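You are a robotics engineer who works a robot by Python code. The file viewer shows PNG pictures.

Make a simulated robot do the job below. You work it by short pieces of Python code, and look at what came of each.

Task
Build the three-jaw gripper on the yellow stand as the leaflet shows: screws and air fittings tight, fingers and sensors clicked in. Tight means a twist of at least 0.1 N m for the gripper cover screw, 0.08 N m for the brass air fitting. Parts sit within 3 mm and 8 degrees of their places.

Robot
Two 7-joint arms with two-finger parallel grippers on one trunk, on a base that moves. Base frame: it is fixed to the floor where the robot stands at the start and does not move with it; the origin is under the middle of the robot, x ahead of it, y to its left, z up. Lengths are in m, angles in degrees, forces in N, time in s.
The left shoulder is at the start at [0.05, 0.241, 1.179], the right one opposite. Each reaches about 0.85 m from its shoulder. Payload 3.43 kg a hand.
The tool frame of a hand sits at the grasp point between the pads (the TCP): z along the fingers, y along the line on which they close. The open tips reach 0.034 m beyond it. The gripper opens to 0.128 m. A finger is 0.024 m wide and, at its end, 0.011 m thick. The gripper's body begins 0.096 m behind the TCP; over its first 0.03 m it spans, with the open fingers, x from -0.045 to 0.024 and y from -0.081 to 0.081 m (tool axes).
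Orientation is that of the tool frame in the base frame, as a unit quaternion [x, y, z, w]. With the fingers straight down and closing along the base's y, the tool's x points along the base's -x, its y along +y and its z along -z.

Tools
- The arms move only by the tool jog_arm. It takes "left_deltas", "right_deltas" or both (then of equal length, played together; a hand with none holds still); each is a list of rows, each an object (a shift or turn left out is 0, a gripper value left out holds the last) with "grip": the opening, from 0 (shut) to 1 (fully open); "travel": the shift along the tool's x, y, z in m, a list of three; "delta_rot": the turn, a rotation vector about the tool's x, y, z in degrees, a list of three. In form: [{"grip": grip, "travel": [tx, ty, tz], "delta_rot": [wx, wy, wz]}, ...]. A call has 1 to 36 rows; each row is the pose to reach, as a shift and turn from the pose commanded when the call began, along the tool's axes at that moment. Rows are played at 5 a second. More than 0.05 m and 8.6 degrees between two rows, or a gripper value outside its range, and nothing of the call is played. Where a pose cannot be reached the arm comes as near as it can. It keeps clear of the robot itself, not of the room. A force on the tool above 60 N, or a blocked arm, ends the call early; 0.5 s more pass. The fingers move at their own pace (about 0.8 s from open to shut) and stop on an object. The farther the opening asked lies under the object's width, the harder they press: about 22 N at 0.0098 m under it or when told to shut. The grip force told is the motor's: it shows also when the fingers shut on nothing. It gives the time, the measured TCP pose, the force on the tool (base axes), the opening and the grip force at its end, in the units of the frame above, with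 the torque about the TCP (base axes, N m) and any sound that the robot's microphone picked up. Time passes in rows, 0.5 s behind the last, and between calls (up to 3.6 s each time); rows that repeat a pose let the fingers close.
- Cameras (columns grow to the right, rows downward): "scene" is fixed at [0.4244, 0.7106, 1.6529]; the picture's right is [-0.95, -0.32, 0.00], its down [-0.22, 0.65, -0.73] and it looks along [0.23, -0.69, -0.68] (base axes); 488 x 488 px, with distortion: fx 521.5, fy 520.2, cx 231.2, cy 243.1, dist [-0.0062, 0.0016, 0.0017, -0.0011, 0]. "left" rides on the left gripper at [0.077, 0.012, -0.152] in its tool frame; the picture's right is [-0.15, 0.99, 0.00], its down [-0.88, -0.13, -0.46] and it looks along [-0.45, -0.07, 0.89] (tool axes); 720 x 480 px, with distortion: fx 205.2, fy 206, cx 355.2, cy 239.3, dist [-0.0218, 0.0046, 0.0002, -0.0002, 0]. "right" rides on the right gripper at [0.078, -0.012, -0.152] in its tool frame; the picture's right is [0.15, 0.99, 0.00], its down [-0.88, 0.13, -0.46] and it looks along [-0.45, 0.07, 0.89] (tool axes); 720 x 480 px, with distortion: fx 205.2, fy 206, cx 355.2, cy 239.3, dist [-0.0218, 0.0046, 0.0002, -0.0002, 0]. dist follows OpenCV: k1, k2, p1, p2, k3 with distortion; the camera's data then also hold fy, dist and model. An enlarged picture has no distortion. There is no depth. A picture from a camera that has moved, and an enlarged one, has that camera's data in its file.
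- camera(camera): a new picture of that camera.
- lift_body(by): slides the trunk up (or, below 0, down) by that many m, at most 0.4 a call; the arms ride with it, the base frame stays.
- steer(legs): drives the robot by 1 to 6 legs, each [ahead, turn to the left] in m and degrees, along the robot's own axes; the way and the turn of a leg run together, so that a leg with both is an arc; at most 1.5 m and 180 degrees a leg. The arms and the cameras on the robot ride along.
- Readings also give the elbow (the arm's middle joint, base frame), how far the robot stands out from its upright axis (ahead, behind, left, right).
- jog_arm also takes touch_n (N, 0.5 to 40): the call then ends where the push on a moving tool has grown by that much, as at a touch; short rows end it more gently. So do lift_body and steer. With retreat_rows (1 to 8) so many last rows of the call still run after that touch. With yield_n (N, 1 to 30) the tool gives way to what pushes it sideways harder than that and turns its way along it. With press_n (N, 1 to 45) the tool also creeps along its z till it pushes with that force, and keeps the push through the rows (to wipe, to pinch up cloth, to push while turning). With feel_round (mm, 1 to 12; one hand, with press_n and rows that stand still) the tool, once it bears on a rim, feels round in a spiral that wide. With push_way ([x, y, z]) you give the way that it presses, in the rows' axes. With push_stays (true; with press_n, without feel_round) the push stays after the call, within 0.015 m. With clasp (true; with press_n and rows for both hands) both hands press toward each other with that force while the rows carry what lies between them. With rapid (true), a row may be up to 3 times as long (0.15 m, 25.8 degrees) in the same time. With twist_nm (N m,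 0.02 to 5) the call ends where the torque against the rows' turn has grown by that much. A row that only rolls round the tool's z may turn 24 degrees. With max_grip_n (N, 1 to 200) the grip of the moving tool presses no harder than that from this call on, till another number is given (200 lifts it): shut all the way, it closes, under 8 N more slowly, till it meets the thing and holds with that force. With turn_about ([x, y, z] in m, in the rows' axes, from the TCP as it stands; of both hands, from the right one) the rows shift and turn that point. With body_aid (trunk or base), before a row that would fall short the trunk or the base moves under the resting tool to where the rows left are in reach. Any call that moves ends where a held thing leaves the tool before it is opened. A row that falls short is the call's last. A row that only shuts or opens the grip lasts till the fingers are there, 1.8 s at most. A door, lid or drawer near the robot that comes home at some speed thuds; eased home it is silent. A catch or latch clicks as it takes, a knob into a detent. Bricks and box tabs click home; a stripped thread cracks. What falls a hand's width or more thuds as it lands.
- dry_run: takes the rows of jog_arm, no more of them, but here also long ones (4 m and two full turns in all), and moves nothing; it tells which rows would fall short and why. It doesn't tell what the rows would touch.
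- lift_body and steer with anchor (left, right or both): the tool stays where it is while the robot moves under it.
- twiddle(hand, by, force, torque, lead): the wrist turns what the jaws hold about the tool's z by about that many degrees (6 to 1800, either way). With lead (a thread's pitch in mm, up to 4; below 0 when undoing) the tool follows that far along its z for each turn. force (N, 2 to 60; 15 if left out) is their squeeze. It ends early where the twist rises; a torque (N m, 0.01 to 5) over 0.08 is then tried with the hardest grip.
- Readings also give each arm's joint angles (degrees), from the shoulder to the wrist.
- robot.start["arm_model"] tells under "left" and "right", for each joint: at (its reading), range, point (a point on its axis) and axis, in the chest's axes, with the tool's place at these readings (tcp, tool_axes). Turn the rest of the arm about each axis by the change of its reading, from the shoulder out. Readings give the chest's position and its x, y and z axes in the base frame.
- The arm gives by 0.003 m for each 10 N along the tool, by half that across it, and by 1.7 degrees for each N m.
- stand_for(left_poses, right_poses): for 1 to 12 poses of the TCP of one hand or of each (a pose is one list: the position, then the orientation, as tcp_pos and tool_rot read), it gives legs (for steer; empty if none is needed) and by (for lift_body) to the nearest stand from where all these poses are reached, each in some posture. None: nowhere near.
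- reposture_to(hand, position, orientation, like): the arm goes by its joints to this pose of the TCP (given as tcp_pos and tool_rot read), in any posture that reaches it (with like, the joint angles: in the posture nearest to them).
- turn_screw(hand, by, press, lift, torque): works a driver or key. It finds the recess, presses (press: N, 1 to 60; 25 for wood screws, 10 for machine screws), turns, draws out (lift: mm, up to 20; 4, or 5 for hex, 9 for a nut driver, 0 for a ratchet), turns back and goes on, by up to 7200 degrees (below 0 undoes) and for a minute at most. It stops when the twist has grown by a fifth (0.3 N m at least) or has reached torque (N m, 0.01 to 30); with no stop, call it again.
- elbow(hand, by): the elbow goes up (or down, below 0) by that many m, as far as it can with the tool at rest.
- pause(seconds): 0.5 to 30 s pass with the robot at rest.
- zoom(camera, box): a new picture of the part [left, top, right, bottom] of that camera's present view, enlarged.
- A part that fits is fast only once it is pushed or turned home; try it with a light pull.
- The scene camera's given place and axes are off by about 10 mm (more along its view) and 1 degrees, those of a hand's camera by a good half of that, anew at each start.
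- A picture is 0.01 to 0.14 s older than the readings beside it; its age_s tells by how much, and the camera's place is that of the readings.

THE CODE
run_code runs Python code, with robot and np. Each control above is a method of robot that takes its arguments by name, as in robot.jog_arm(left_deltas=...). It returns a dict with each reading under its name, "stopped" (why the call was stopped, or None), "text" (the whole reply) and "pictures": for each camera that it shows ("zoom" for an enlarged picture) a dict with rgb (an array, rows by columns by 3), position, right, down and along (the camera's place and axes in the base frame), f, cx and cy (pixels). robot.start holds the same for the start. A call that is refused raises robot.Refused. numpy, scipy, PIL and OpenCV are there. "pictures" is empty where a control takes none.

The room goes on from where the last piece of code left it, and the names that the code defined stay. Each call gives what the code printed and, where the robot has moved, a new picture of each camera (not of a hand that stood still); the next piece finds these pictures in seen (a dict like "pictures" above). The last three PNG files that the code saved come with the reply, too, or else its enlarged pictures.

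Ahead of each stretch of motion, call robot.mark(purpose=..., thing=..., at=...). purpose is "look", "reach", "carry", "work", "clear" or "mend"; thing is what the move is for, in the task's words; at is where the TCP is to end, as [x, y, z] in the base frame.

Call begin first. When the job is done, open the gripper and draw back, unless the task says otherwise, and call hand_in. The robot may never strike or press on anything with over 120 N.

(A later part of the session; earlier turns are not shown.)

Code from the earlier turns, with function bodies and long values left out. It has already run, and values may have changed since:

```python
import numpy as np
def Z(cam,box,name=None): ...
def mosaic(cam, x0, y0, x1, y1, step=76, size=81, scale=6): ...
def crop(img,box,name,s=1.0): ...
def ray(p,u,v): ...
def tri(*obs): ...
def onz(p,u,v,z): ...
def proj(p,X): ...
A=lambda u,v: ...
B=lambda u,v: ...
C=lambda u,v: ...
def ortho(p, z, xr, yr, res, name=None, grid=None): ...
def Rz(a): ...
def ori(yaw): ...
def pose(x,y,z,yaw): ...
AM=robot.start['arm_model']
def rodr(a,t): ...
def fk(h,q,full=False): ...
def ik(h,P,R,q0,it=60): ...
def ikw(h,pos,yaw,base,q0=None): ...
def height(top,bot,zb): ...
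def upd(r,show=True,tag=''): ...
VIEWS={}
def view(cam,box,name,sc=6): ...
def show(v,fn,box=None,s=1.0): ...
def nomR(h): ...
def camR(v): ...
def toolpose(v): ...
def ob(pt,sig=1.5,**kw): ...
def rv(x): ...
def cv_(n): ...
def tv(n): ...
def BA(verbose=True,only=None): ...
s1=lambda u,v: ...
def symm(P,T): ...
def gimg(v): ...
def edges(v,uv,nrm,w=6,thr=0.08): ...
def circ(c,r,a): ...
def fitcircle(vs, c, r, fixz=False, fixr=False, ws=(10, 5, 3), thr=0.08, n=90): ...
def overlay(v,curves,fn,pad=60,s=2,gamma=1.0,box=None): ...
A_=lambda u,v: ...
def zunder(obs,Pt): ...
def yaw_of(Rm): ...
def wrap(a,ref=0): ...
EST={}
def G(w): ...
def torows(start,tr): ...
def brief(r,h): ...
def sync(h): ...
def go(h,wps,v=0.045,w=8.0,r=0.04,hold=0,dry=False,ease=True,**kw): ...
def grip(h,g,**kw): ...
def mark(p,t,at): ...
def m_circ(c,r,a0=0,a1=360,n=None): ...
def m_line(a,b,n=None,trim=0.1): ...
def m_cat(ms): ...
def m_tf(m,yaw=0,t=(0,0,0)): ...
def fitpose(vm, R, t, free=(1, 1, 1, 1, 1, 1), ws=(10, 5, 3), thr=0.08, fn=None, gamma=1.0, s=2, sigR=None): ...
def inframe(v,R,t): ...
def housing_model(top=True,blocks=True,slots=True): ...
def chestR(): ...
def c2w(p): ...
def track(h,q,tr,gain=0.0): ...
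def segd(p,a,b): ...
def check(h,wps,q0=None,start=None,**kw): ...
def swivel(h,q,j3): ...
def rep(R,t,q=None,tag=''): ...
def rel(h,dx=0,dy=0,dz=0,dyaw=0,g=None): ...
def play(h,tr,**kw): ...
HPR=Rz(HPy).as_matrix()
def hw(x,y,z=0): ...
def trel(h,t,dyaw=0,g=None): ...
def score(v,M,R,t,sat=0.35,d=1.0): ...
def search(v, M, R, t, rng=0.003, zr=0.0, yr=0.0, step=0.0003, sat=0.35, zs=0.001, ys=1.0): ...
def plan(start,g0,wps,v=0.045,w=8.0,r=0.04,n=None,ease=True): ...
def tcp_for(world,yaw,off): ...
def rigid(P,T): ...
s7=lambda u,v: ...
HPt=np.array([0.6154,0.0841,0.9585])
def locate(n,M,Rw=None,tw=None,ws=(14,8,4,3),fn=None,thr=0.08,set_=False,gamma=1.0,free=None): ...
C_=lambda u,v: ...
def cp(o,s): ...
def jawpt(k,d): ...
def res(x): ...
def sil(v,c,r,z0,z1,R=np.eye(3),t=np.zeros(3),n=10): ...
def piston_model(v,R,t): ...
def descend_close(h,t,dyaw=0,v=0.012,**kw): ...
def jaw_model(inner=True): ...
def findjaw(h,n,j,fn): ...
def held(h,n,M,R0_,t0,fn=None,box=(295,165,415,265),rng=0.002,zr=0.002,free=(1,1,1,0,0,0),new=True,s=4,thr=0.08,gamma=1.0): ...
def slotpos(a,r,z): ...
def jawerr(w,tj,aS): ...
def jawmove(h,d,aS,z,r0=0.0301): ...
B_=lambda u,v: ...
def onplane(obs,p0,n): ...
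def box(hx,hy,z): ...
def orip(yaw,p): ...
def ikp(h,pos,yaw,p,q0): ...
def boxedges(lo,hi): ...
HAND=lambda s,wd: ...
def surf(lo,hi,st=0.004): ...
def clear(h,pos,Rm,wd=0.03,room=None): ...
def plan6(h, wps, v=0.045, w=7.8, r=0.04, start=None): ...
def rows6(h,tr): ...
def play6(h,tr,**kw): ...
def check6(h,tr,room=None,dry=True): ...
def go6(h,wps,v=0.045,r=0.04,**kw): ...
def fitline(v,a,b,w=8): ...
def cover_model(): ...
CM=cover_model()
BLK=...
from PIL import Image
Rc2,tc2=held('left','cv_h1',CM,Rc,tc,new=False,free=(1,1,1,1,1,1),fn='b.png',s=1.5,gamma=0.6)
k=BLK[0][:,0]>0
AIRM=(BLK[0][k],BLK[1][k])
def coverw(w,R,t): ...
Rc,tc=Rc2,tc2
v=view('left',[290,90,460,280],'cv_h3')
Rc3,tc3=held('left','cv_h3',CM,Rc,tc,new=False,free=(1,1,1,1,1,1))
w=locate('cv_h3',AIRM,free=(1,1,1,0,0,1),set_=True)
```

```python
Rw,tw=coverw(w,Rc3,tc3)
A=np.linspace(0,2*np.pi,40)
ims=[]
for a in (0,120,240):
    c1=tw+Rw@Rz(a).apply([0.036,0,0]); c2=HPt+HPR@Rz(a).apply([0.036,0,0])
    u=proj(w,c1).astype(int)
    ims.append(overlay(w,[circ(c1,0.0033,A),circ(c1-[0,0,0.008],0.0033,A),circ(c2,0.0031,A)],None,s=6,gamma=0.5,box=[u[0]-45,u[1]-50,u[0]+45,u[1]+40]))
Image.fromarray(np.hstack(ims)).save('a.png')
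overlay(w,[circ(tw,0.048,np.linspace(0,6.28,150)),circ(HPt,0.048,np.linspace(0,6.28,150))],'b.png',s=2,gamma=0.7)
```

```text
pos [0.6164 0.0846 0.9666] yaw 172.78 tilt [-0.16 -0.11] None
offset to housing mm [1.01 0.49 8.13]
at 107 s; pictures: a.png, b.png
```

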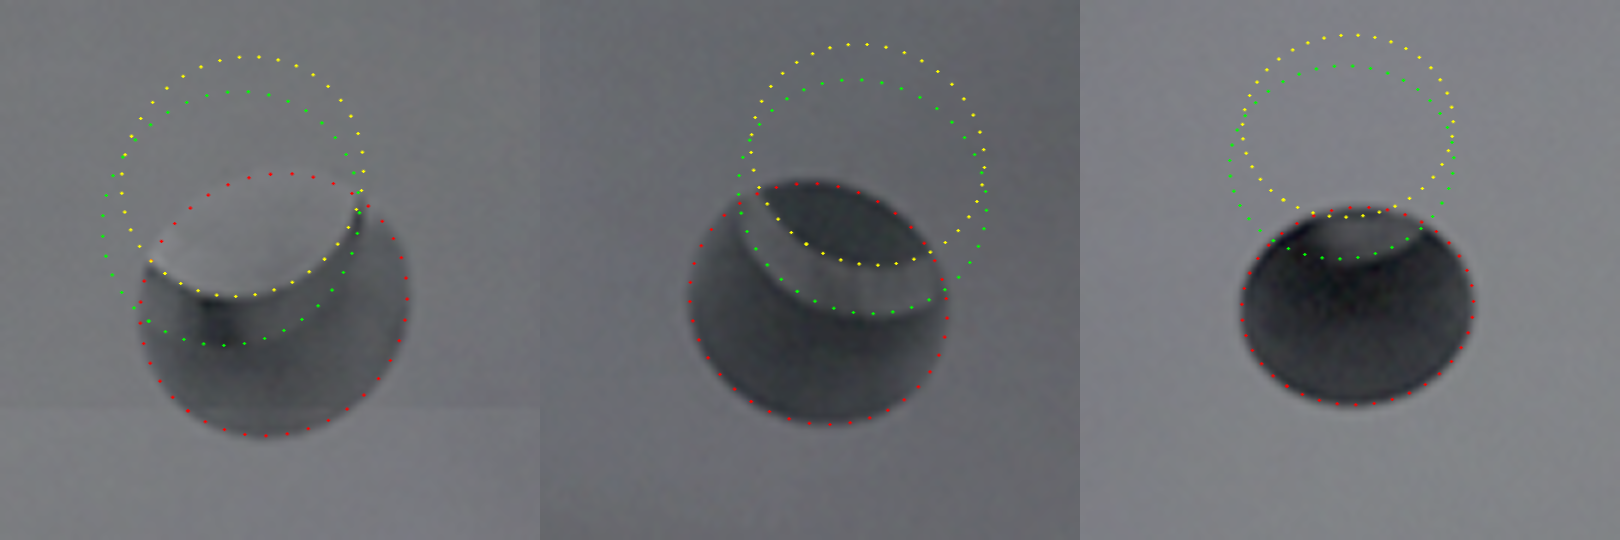

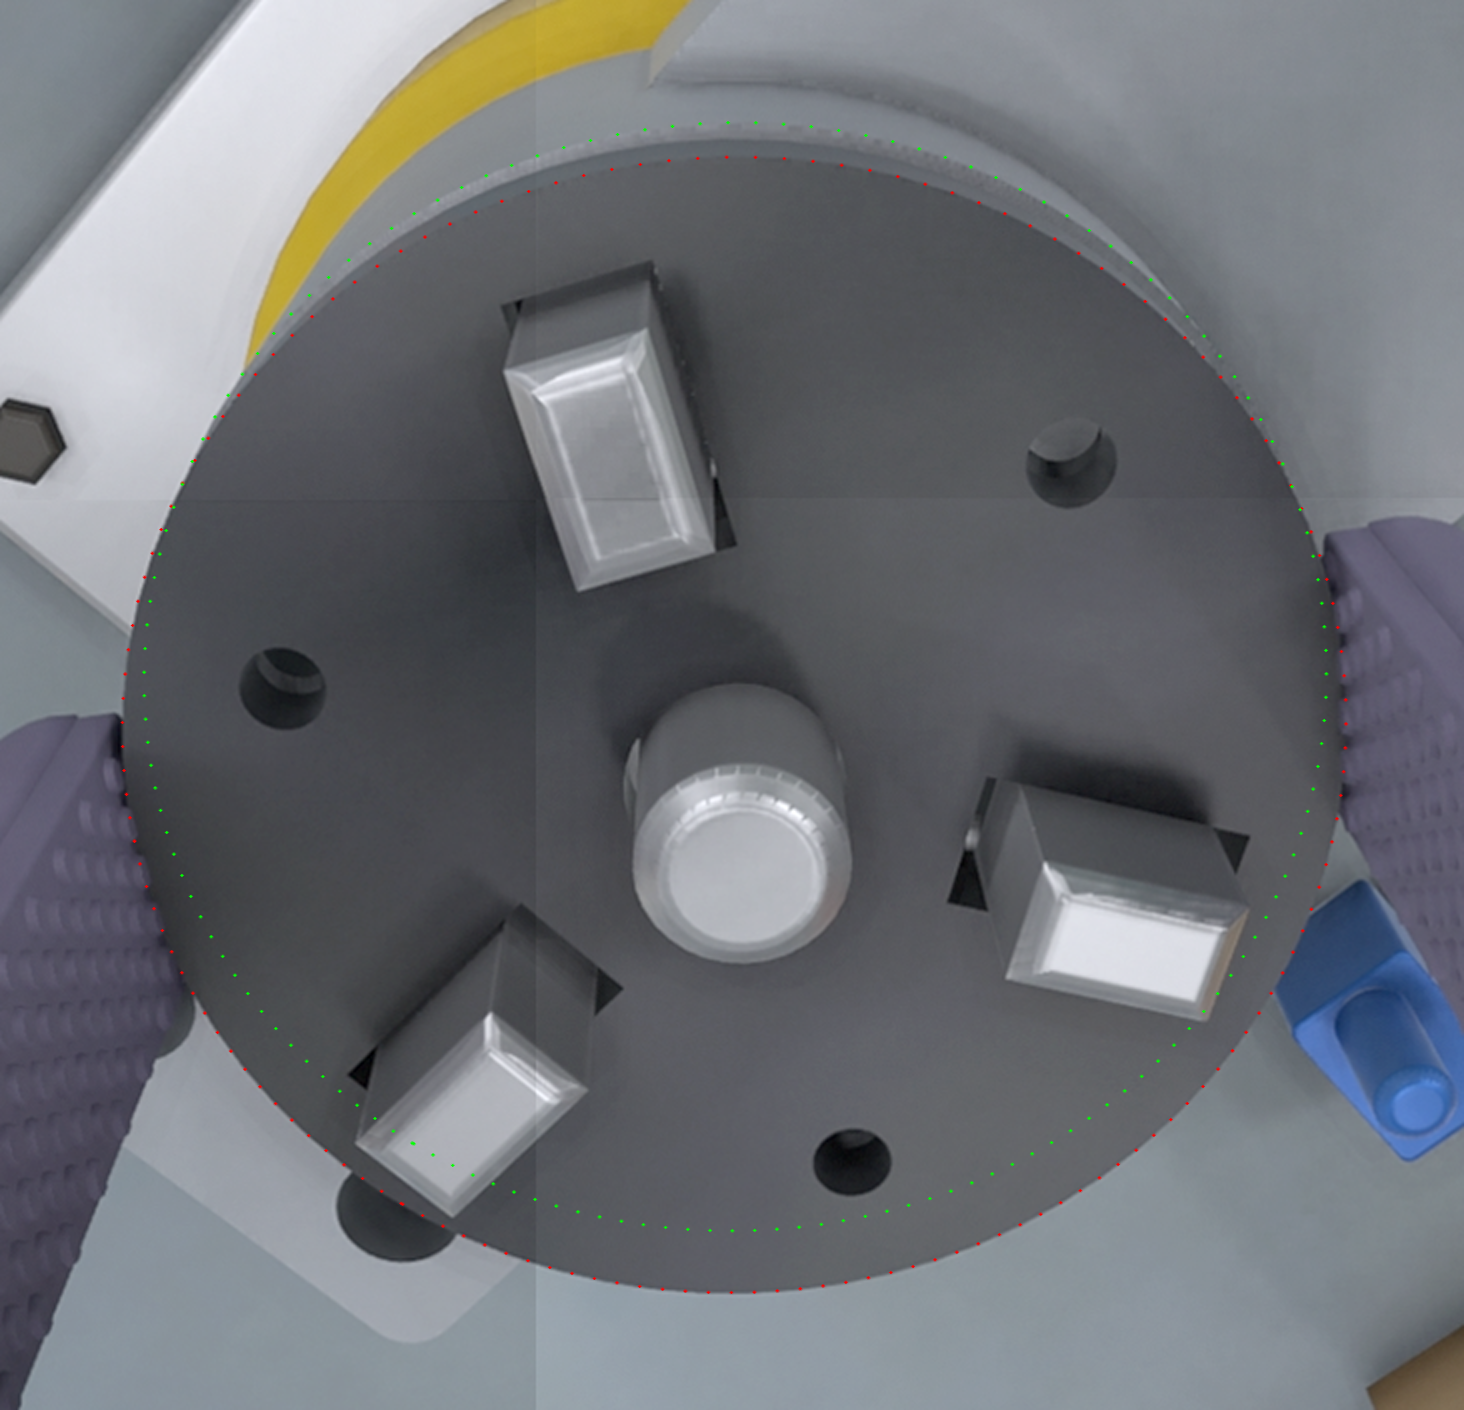

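```python
r=go('left',[rel('left',-0.0011,-0.0005,0.0001)],v=0.003)
v=view('left',[290,90,460,280],'cv_h4')
Rc3,tc3=held('left','cv_h4',CM,Rc,tc,new=False,free=(1,1,1,1,1,1))
w=locate('cv_h4',AIRM,free=(1,1,1,0,0,1),set_=True)
def holes_check(w,Rw,tw,fn='a.png'):
    ims=[]
    for a in (0,120,240):
        c1=tw+Rw@Rz(a).apply([0.036,0,0]); c2=HPt+HPR@Rz(a).apply([0.036,0,0])
        u=proj(w,c1).astype(int)
        ims.append(overlay(w,[circ(c1,0.0033,A),circ(c1-[0,0,0.008],0.0033,A),circ(c2,0.0031,A)],None,s=6,gamma=0.5,box=[u[0]-45,u[1]-50,u[0]+45,u[1]+40]))
    Image.fromarray(np.hstack(ims)).save(fn)
Rw,tw=coverw(w,Rc3,tc3); holes_check(w,Rw,tw)
```

```text
t 107.4 | stopped: None
  left tcp [0.6153, 0.0856, 0.9955] yaw 44.92 tilt [0.06 0.15] est [ 0.6151  0.0839  0.9944 45.1305] F [0.1, 0.0, -1.7] T [0.0, 0.0, -0.01] w 0.0947 gf 22.4 q [120.6, 43.3, -112.0, 128.6, -72.7, 76.8, -47.5]
  >> left joints allow a turn about the tool's z of: [120.0, -230.0]
held [-0.0002 -0.      0.0276] [-0.04 -0.21 -0.01] (0.24, 268, 348) 0.82
located left [ 0.6158  0.085   0.9944 45.147 ] tilt [0.05 0.2 ] vs est [0.72 1.11 0.02 0.02] vs reading [-0.05 -0.63 -0.81] (0.08, 104, 108)
 pos [0.616  0.0852 0.9668] yaw 172.76 tilt [-0.11 -0.11] None
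offset to housing mm [0.62 1.08 8.26]
at 107 s; pictures: scene, a.png
```

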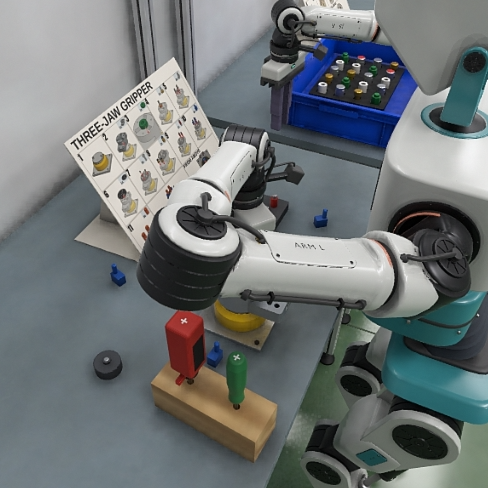

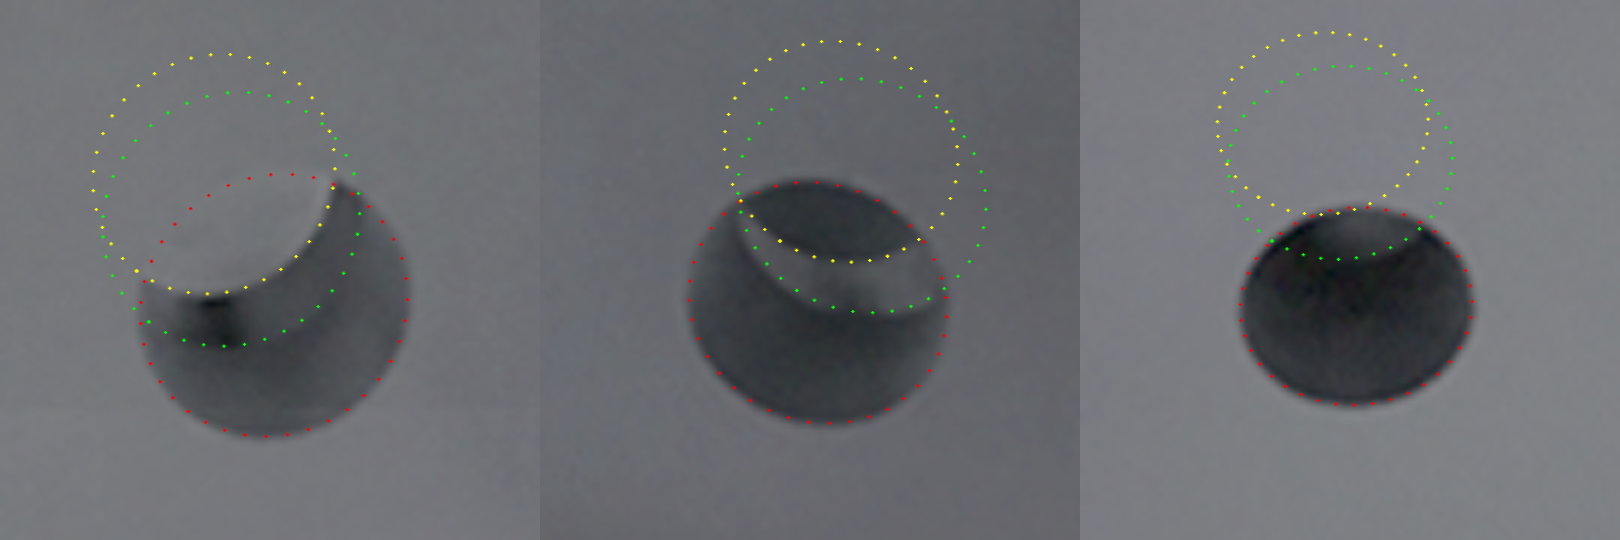

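```python
r=go('left',[rel('left',-0.0007,-0.0012,0.0)],v=0.003)
v=view('left',[290,90,460,280],'cv_h5')
Rc3,tc3=held('left','cv_h5',CM,Rc,tc,new=False,free=(1,1,1,1,1,1))
w=locate('cv_h5',AIRM,free=(1,1,1,0,0,1),set_=True)
Rw,tw=coverw(w,Rc3,tc3); holes_check(w,Rw,tw)
```

```text
t 107.7 | stopped: None
  left tcp [0.6149, 0.0837, 0.9952] yaw 44.92 tilt [0.17 0.19] est [ 0.6151  0.0838  0.9944 45.147 ] F [0.7, 1.1, 0.1] T [-0.01, 0.05, -0.01] w 0.0947 gf 22.2 q [120.6, 43.0, -111.9, 128.6, -72.6, 76.8, -47.2]
  >> left joints allow a turn about the tool's z of: [120.0, -240.0]
held [-0.0002 -0.      0.0276] [-0.12 -0.17 -0.01] (0.25, 258, 348) 0.8
located left [ 0.6153  0.0843  0.9942 45.1194] tilt [0.   0.22] vs est [ 0.17  0.46 -0.23 -0.03] vs reading [ 0.3   0.19 -0.96] (0.11, 102, 108)
 pos [0.6154 0.0844 0.9666] yaw 172.73 tilt [ 0.03 -0.15] None
offset to housing mm [0.04 0.35 8.06]
at 108 s; pictures: scene, a.png
```

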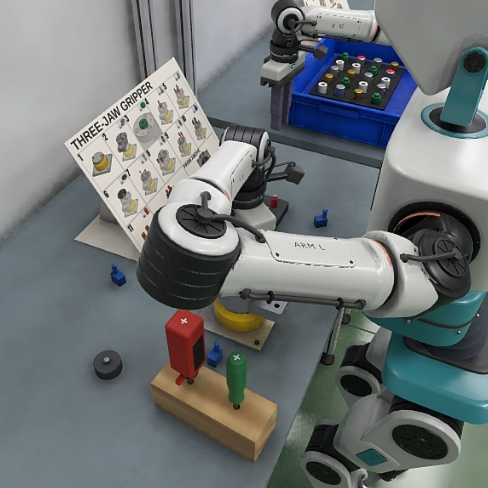

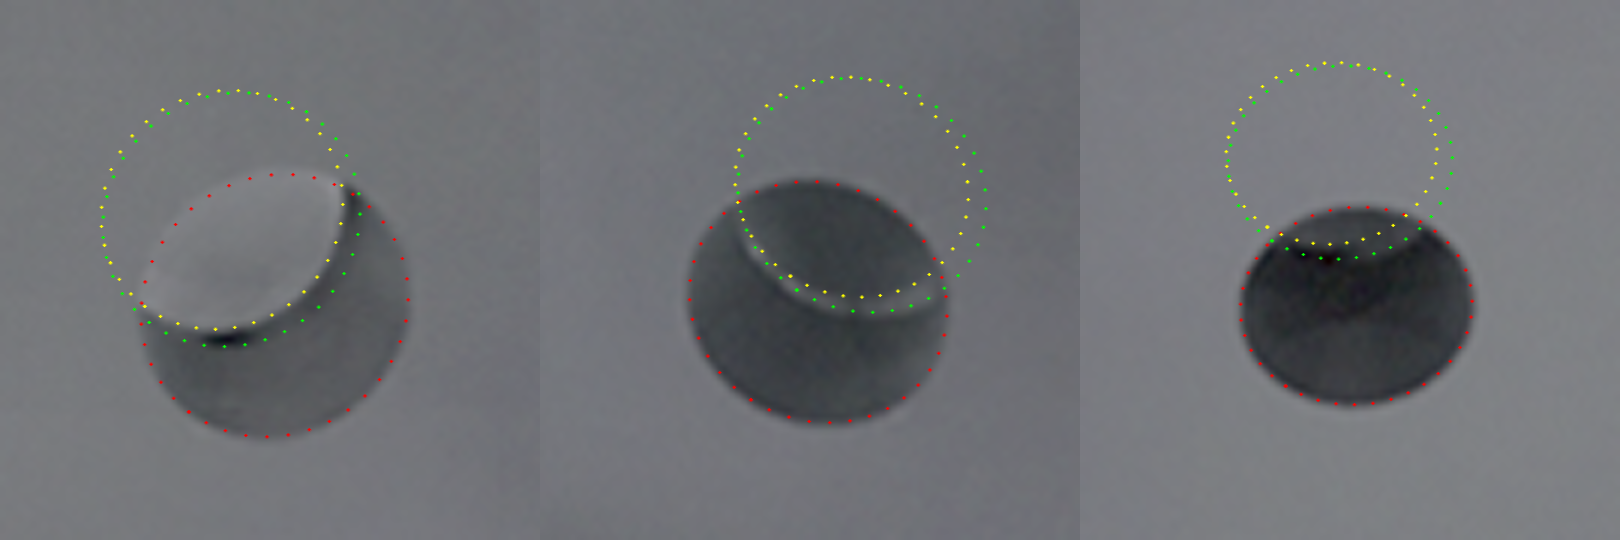

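```python
print(np.array(AM['left']['range']).T)
DRV=np.array([0.6349,0.2977]); DY=-12.7
wps=[rel('left',dz=0.05,g=G(0.116)),(0.622,0.17,1.128,20,G(0.1)),(DRV[0],DRV[1],1.128,DY,G(0.072))]
tr=plan6('left',[p+(0.0,) for p in wps]); check6('left',tr); q=check('left',wps)
q=check('left',[(DRV[0],DRV[1],1.01,DY)],q0=q,start=(DRV[0],DRV[1],1.128,DY))
for yw in (-12.7,20):
    q1=check('left',[(DRV[0],DRV[1],1.09,DY),(0.73,0.2,1.1,yw),(0.74,0.0,1.1,yw),(0.7258,-0.1161,1.035,yw)],q0=q,start=(DRV[0],DRV[1],1.01,DY))
    q2=check('left',[(0.7129,-0.2154,1.035,yw)],q0=q1,start=(0.7258,-0.1161,1.035,yw))
    q3=check('left',[(0.7129,-0.2154,1.1,yw),(0.58,0.088,1.16,yw)],q0=q2,start=(0.7129,-0.2154,1.035,yw))
    q3=check('left',[(0.637,0.113,1.16,yw)],q0=q3,start=(0.58,0.088,1.16,yw))
```

```text
[[ -66.  -23. -147.    2. -164. -115. -172.]
 [ 170.  147.  147.  144.  164.  115.  172.]]
13 rows, clearance {'red': 17, 'bar': 128, 'green': 64, 'block': 152}
every row is in reach
13 rows; end q [ 132.   79.  -99.  117.  -66.  115. -141.] elbow [0.454 0.498 1.232] margins [38. 66. 36. 16. 94.  0. 31.] axis clearance {'red': 0.23, 'green': 0.229}
4 rows; end q [ 121.   87. -108.  127.  -81.   99. -143.] elbow [0.429 0.51  1.195] margins [41. 60. 39. 17. 83.  5. 29.] axis clearance {'red': 0.188, 'green': 0.207}
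17 rows; end q [ 111.    4. -102.   75.  -67.   86. -116.] elbow [0.638 0.171 1.286] margins [42. 27. 40. 17. 85.  8. 29.] axis clearance {'red': 0.201, 'green': 0.218}
3 rows; end q [ 108.  -16. -101.   51.  -66.   89. -119.] elbow [0.609 0.067 1.268] margins [60.  7. 45. 49. 97. 26. 53.] axis clearance {'red': 0.257, 'green': 0.249}
14 rows; end q [ 129.   44.  -88.  120.  -50.  100. -104.] elbow [0.559 0.381 1.332] margins [41.  6. 47. 24. 98. 15. 51.] axis clearance {'red': 0.264, 'green': 0.245}
2 rows; end q [ 126.   47.  -91.  112.  -57.  104. -115.] elbow [0.561 0.392 1.315] margins [ 43.  69.  56.  29. 107.  11.  57.] axis clearance {'red': 0.261, 'green': 0.238}
17 rows; end q [ 111.    4. -103.   75.  -66.   85.  -84.] elbow [0.636 0.17  1.29 ] margins [42. 27. 40. 18. 86.  8. 29.] axis clearance {'red': 0.202, 'green': 0.218}
3 rows; end q [ 109.  -16. -102.   51.  -65.   88.  -87.] elbow [0.608 0.066 1.271] margins [59.  7. 44. 49. 98. 27. 85.] axis clearance {'red': 0.259, 'green': 0.25}
14 rows; end q [131.  44. -90. 120. -50.  99. -72.] elbow [0.555 0.382 1.336] margins [ 39.   6.  46.  24. 100.  16.  83.] axis clearance {'red': 0.267, 'green': 0.247}
2 rows; end q [128.  47. -92. 112. -56. 103. -82.] elbow [0.558 0.393 1.319] margins [ 41.  69.  55.  29. 108.  12.  90.] axis clearance {'red': 0.264, 'green': 0.24}
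at 108 s; pictures: scene
```

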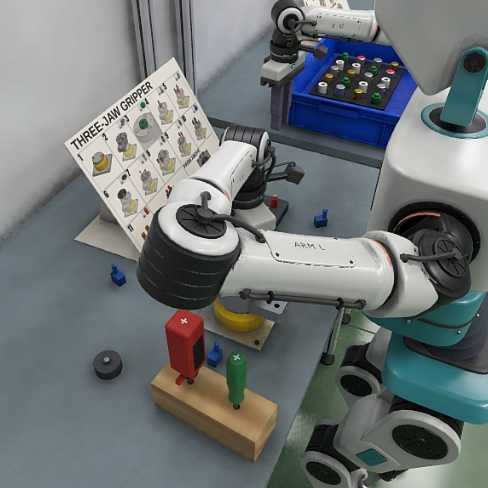

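```python
mark('clear','gripper cover',(HPt[0],HPt[1],1.04))
r=play('left',np.array([np.r_[EST['left'],G(0.108)],np.r_[EST['left'],G(0.114)]]))
mark('reach','electric driver',(DRV[0],DRV[1],1.01))
wps=[rel('left',dz=0.05,g=G(0.114)),(0.622,0.17,1.126,20,G(0.1)),(DRV[0],DRV[1],1.126,DY,G(0.08)),(DRV[0],DRV[1],1.04,DY,G(0.072))]
tr=plan6('left',[p+(0.0,) for p in wps],r=[0.03,0.05,0.02]); check6('left',tr)
```

```text
t 108.9 | stopped: None
  left tcp [0.615, 0.0832, 0.9952] yaw 44.92 tilt [0.06 0.15] est [ 0.6153  0.0842  0.9942 45.1194] F [0.0, -0.3, 0.8] T [0.01, -0.03, -0.01] w 0.1139 gf 0.1 q [120.5, 42.9, -111.9, 128.6, -72.6, 76.7, -47.2]
  >> left joints allow a turn about the tool's z of: [120.0, -240.0]
15 rows, clearance {'red': -21, 'bar': 43, 'green': 50, 'block': 87}
every row is in reach
at 109 s; pictures: scene, left
```

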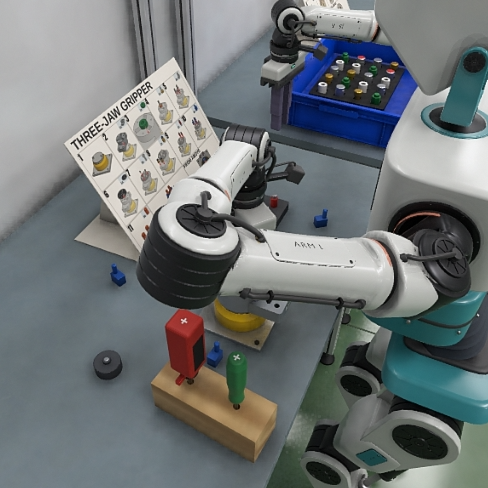

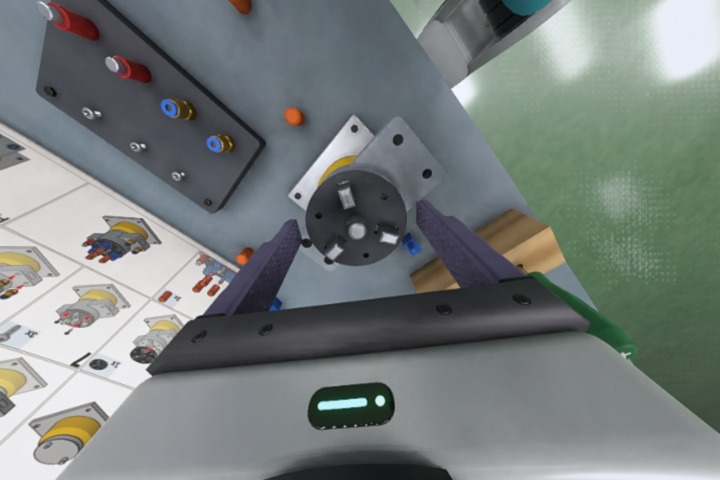

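```python
v=view('left',[290,90,460,280],'cv_h6')
w=locate('cv_h6',AIRM,free=(1,1,1,0,0,1),set_=True)
R,t,q=fitpose([(w,CM)],Rw,tw,free=(1,1,1,0,0,1),ws=(5,3)); rep(R,t,q); print((t-HPt)*1000); CVR,CVt=R,t
holes_check(w,R,t)
for p in tr: print(p.round(3),clear('left',p[:3],ori(p[3]).as_matrix(),p[4]*0.128))
```

```text
located left [ 0.6151  0.0835  0.9942 45.1126] tilt [0.01 0.19] vs est [-0.17 -0.76 -0.02 -0.01] vs reading [ 0.06 -0.06 -1.02] (0.12, 104, 108)
 pos [0.6156 0.0844 0.9669] yaw 172.47 tilt [ 0.03 -0.15] (0.58, 110, 348)
[0.1917 0.2614 8.4153]
[ 0.615  0.084  1.009 45.119  0.891  0.   ] {'red': 139, 'bar': 144, 'green': 150, 'block': 141}
[ 0.616  0.088  1.039 44.092  0.886  0.   ] {'red': 138, 'bar': 145, 'green': 146, 'block': 151}
[ 0.617  0.111  1.07  37.283  0.857  0.   ] {'red': 110, 'bar': 133, 'green': 122, 'block': 152}
[ 0.619  0.136  1.094 29.894  0.824  0.   ] {'red': 81, 'bar': 127, 'green': 101, 'block': 156}
[ 0.622  0.162  1.112 22.504  0.791  0.   ] {'red': 56, 'bar': 127, 'green': 85, 'block': 164}
[ 0.624  0.19   1.122 15.114  0.757  0.   ] {'red': 30, 'bar': 128, 'green': 70, 'block': 169}
[0.627 0.218 1.126 7.724 0.723 0.   ] {'red': 15, 'bar': 128, 'green': 62, 'block': 172}
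[0.63  0.247 1.126 0.334 0.687 0.   ] {'red': 15, 'bar': 128, 'green': 65, 'block': 172}
[ 0.633  0.276  1.126 -7.056  0.652  0.   ] {'red': 15, 'bar': 128, 'green': 69, 'block': 172}
[  0.635   0.298   1.105 -12.7     0.61    0.   ] {'red': -6, 'bar': 107, 'green': 56, 'block': 151}
[  0.635   0.298   1.075 -12.7     0.588   0.   ] {'red': -21, 'bar': 77, 'green': 50, 'block': 121}
[  0.635   0.298   1.056 -12.7     0.574   0.   ] {'red': -21, 'bar': 58, 'green': 50, 'block': 102}
[  0.635   0.298   1.046 -12.7     0.567   0.   ] {'red': -21, 'bar': 48, 'green': 50, 'block': 92}
[  0.635   0.298   1.041 -12.7     0.563   0.   ] {'red': -21, 'bar': 44, 'green': 50, 'block': 88}
[  0.635   0.298   1.04  -12.7     0.562   0.   ] {'red': -21, 'bar': 43, 'green': 50, 'block': 87}
at 109 s; pictures: a.png
```

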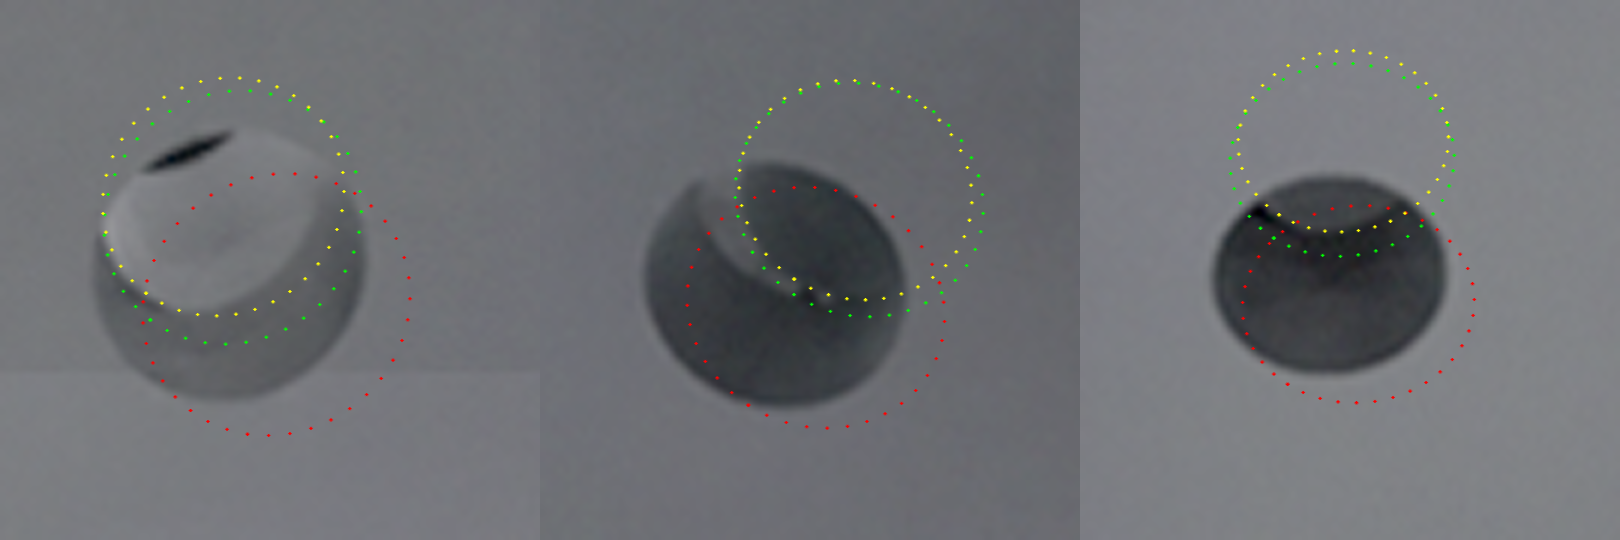

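```python
R,t,s=search(w,CM,Rw,tw,rng=0.003,yr=1.0,ys=0.5)
R,t,q=fitpose([(w,CM)],R,t,free=(1,1,1,0,0,1),ws=(4,3),fn='b.png',s=2,gamma=0.7); rep(R,t,q); print((t-HPt)*1000); CVR,CVt=R,t
holes_check(w,R,t)
```

```text
pos [0.6157 0.0832 0.9665] yaw 172.79 tilt [ 0.03 -0.15] (0.26, 249, 348)
[ 0.26   -0.9239  7.9554]
at 109 s; pictures: b.png, a.png
```

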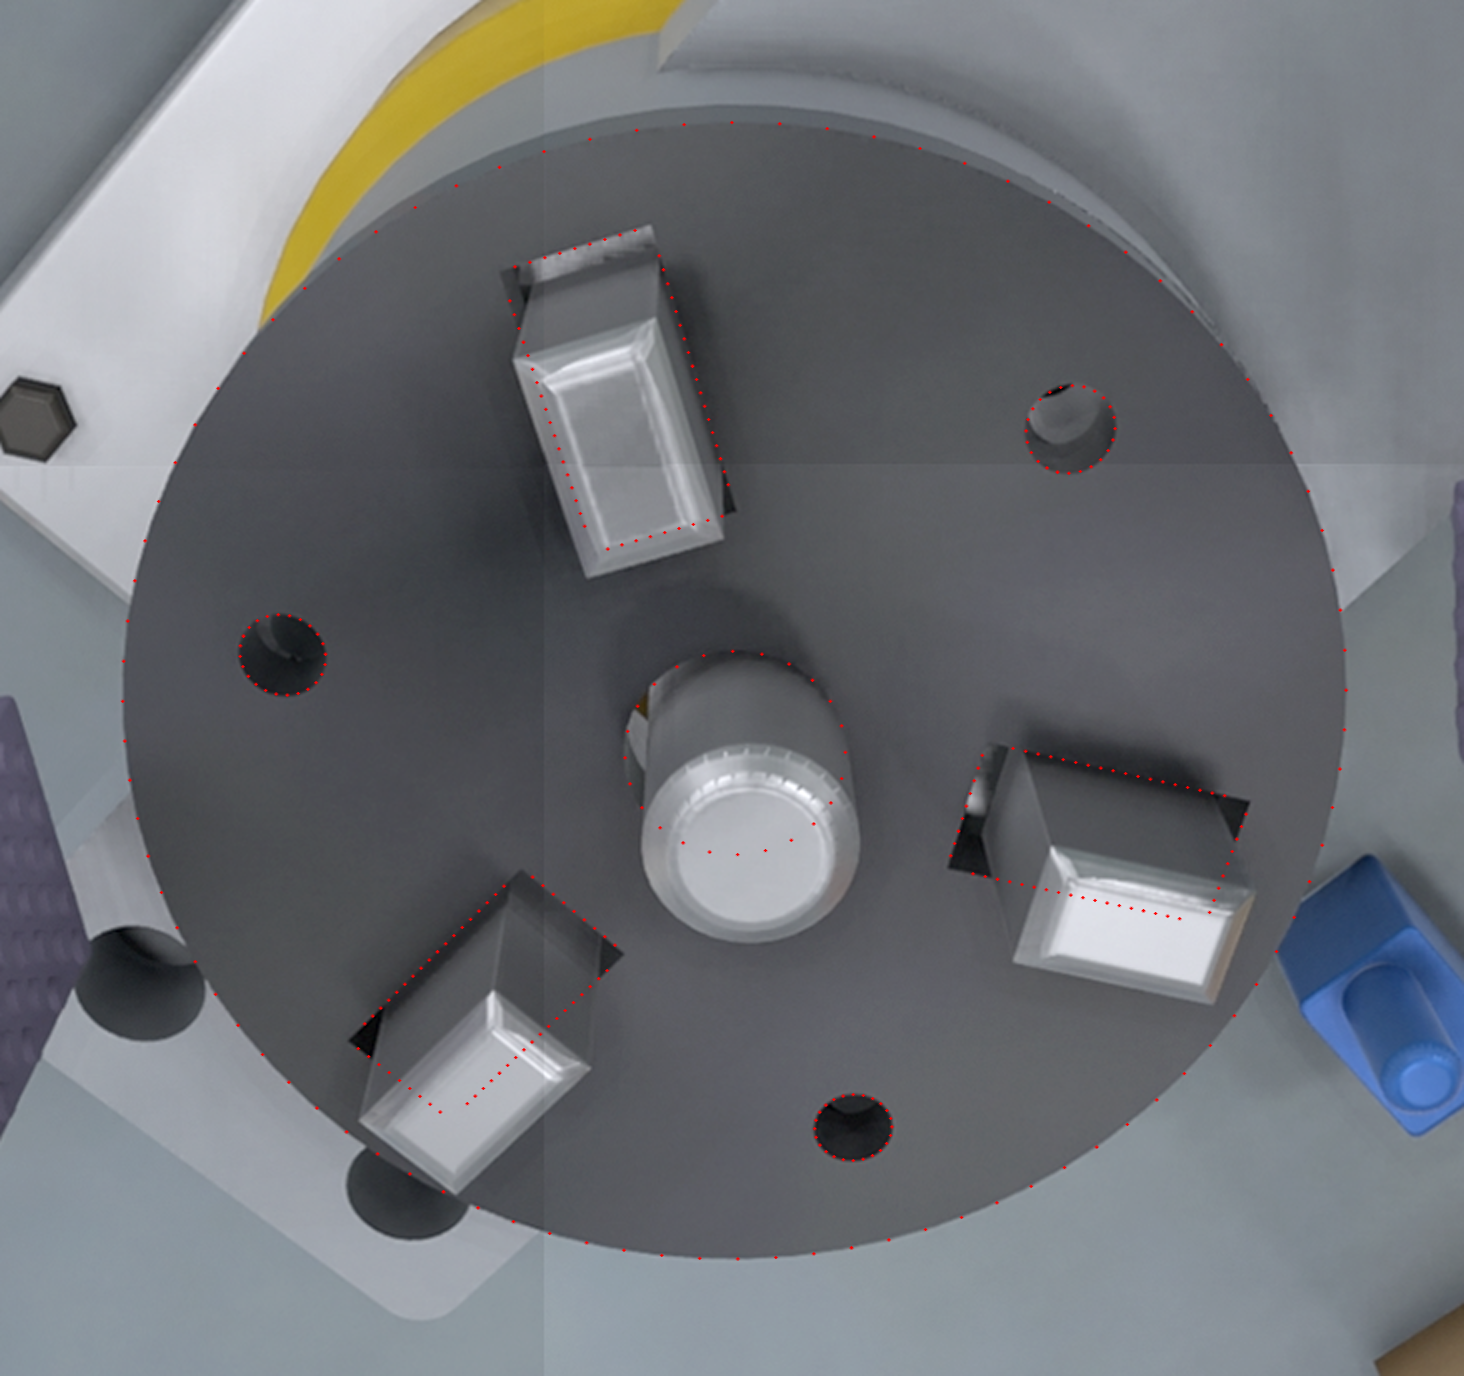

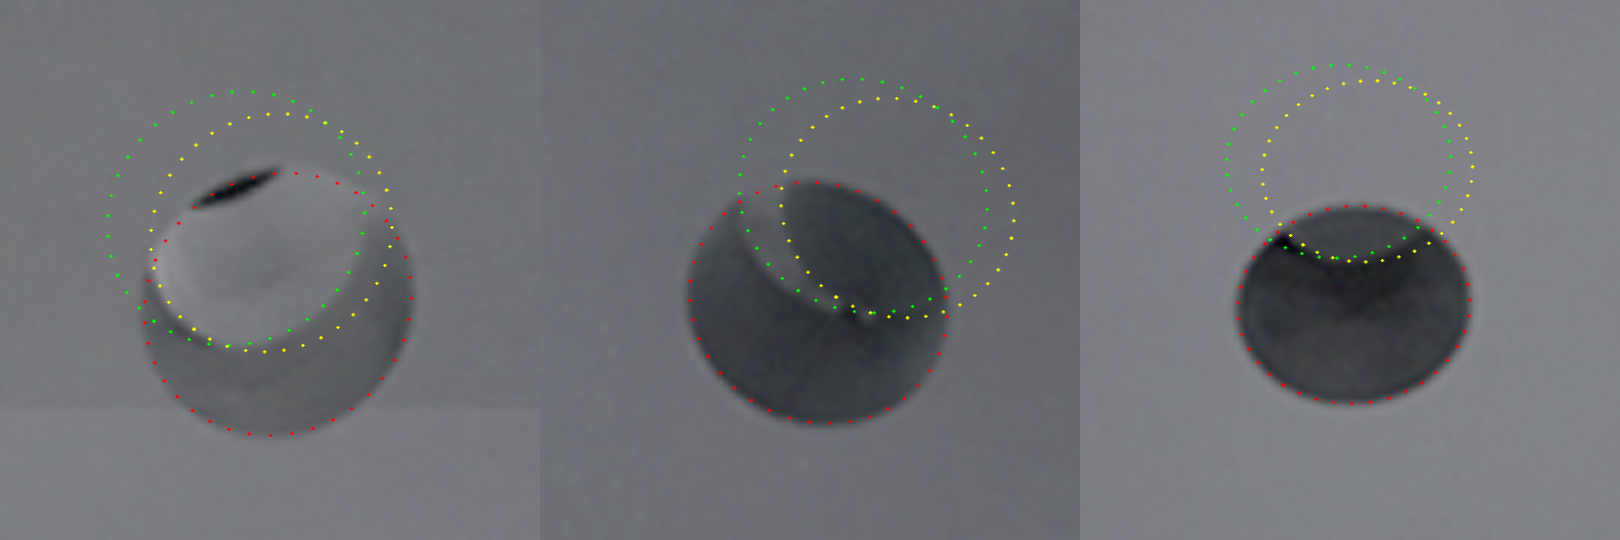

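```python
wps=[rel('left',dz=0.05,g=G(0.114)),(0.622,0.17,1.126,20,G(0.1)),(DRV[0],DRV[1],1.126,DY,G(0.08)),(DRV[0],DRV[1],1.04,DY,G(0.072))]
r=go('left',wps,r=[0.03,0.05,0.02])
v=view('left',[280,100,450,320],'dr_1'); show(v,'a.png')
```

```text
t 112.5 | stopped: None
  left tcp [0.6351, 0.2978, 1.0414] yaw -12.86 tilt [0.13 0.1 ] est [  0.6349   0.2977   1.04   -12.7   ] F [0.8, 0.0, 0.5] T [0.0, 0.05, 0.02] w 0.0721 gf 0.0 q [120.3, 85.1, -101.2, 125.7, -76.8, 103.9, -142.3]
  >> left joints allow a turn about the tool's z of: [30.0, -310.0]
at 113 s; pictures: scene, left, a.png
```

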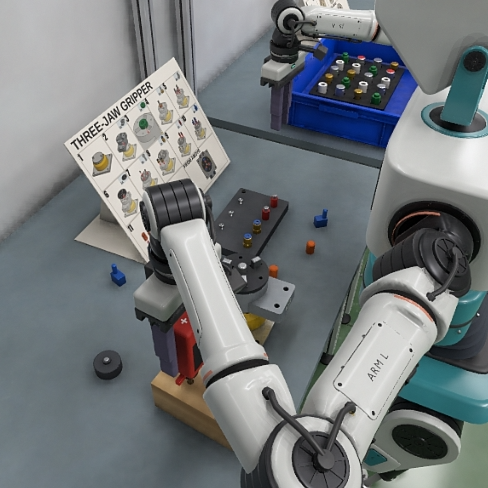

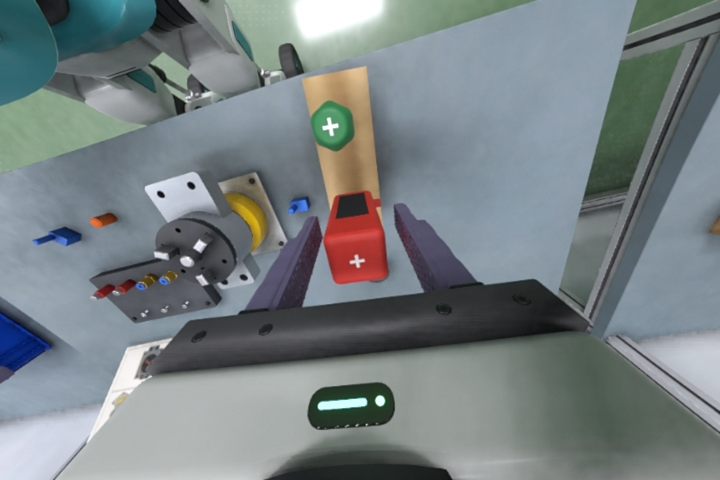

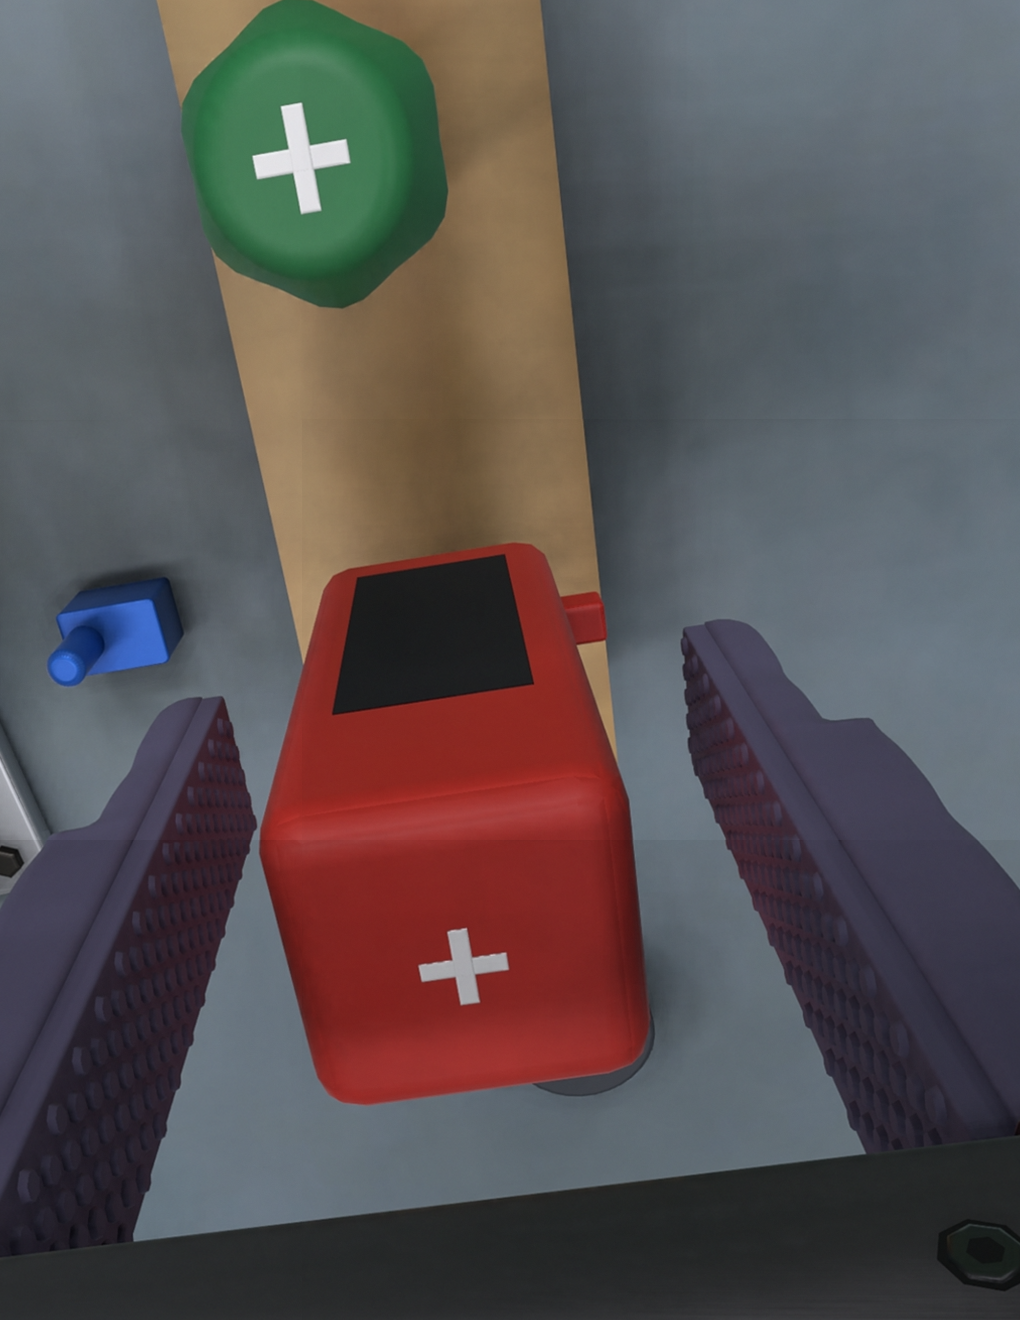

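```python
w=tv('dr_1'); wv=cv_('dr_1'); print(wv['pt'])
def onx(p,u,v,x,k=0):
    o,d=ray(p,u,v); return o+d*(x-o[k])/d[k]
zt=wv['pt'][2]-1.075
print('plus',onz(w,463.5,966.5,zt), [onz(w,*u,zt).round(4) for u in [(419,973),(508,961),(457,929),(470,1004)]])
print('top corners',[onz(w,*u,zt+0.003).round(4) for u in [(262,845),(628,800),(648,1040),(322,1090)]])
for x in (0.021,0.022):
    print('pad',[onx(w,*u,x).round(4) for u in [(332,714),(533,683),(505,555),(357,577)]])
print('bottom edge',[onx(w,*u,0.021).round(4) for u in [(350,569),(510,544)]])
print('bar',[onz(w,*u,wv['pt'][2]-0.963).round(4) for u in [(604,602),(605,640),(580,644)]])
show(VIEWS['dr_1'],'a.png',[230,500,700,1130],3)
```

```text
[0.6342 0.2982 1.041 ]
plus [-0.0014 -0.0008 -0.034 ] [array([-0.0015, -0.0059, -0.034 ]), array([-0.0014,  0.0043, -0.034 ]), array([ 0.0037, -0.0008, -0.034 ]), array([-0.0066, -0.0008, -0.034 ])]
top corners [array([ 0.016 , -0.0207, -0.031 ]), array([ 0.0152,  0.0198, -0.031 ]), array([-0.0173,  0.0194, -0.031 ]), array([-0.0185, -0.021 , -0.031 ])]
pad [array([ 0.021 , -0.0138, -0.007 ]), array([ 0.021 ,  0.0117, -0.0065]), array([0.021 , 0.0111, 0.0566]), array([ 0.021 , -0.0146,  0.0571])]
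pad [array([ 0.022 , -0.0134, -0.0097]), array([ 0.022 ,  0.0117, -0.0092]), array([0.022 , 0.0111, 0.0528]), array([ 0.022 , -0.0141,  0.0533])]
bottom edge [array([ 0.021 , -0.0162,  0.0632]), array([0.021 , 0.0123, 0.0635])]
bar [array([0.0035, 0.0289, 0.078 ]), array([-0.0041,  0.0284,  0.078 ]), array([-0.0041,  0.0235,  0.078 ])]
at 113 s; pictures: a.png
```

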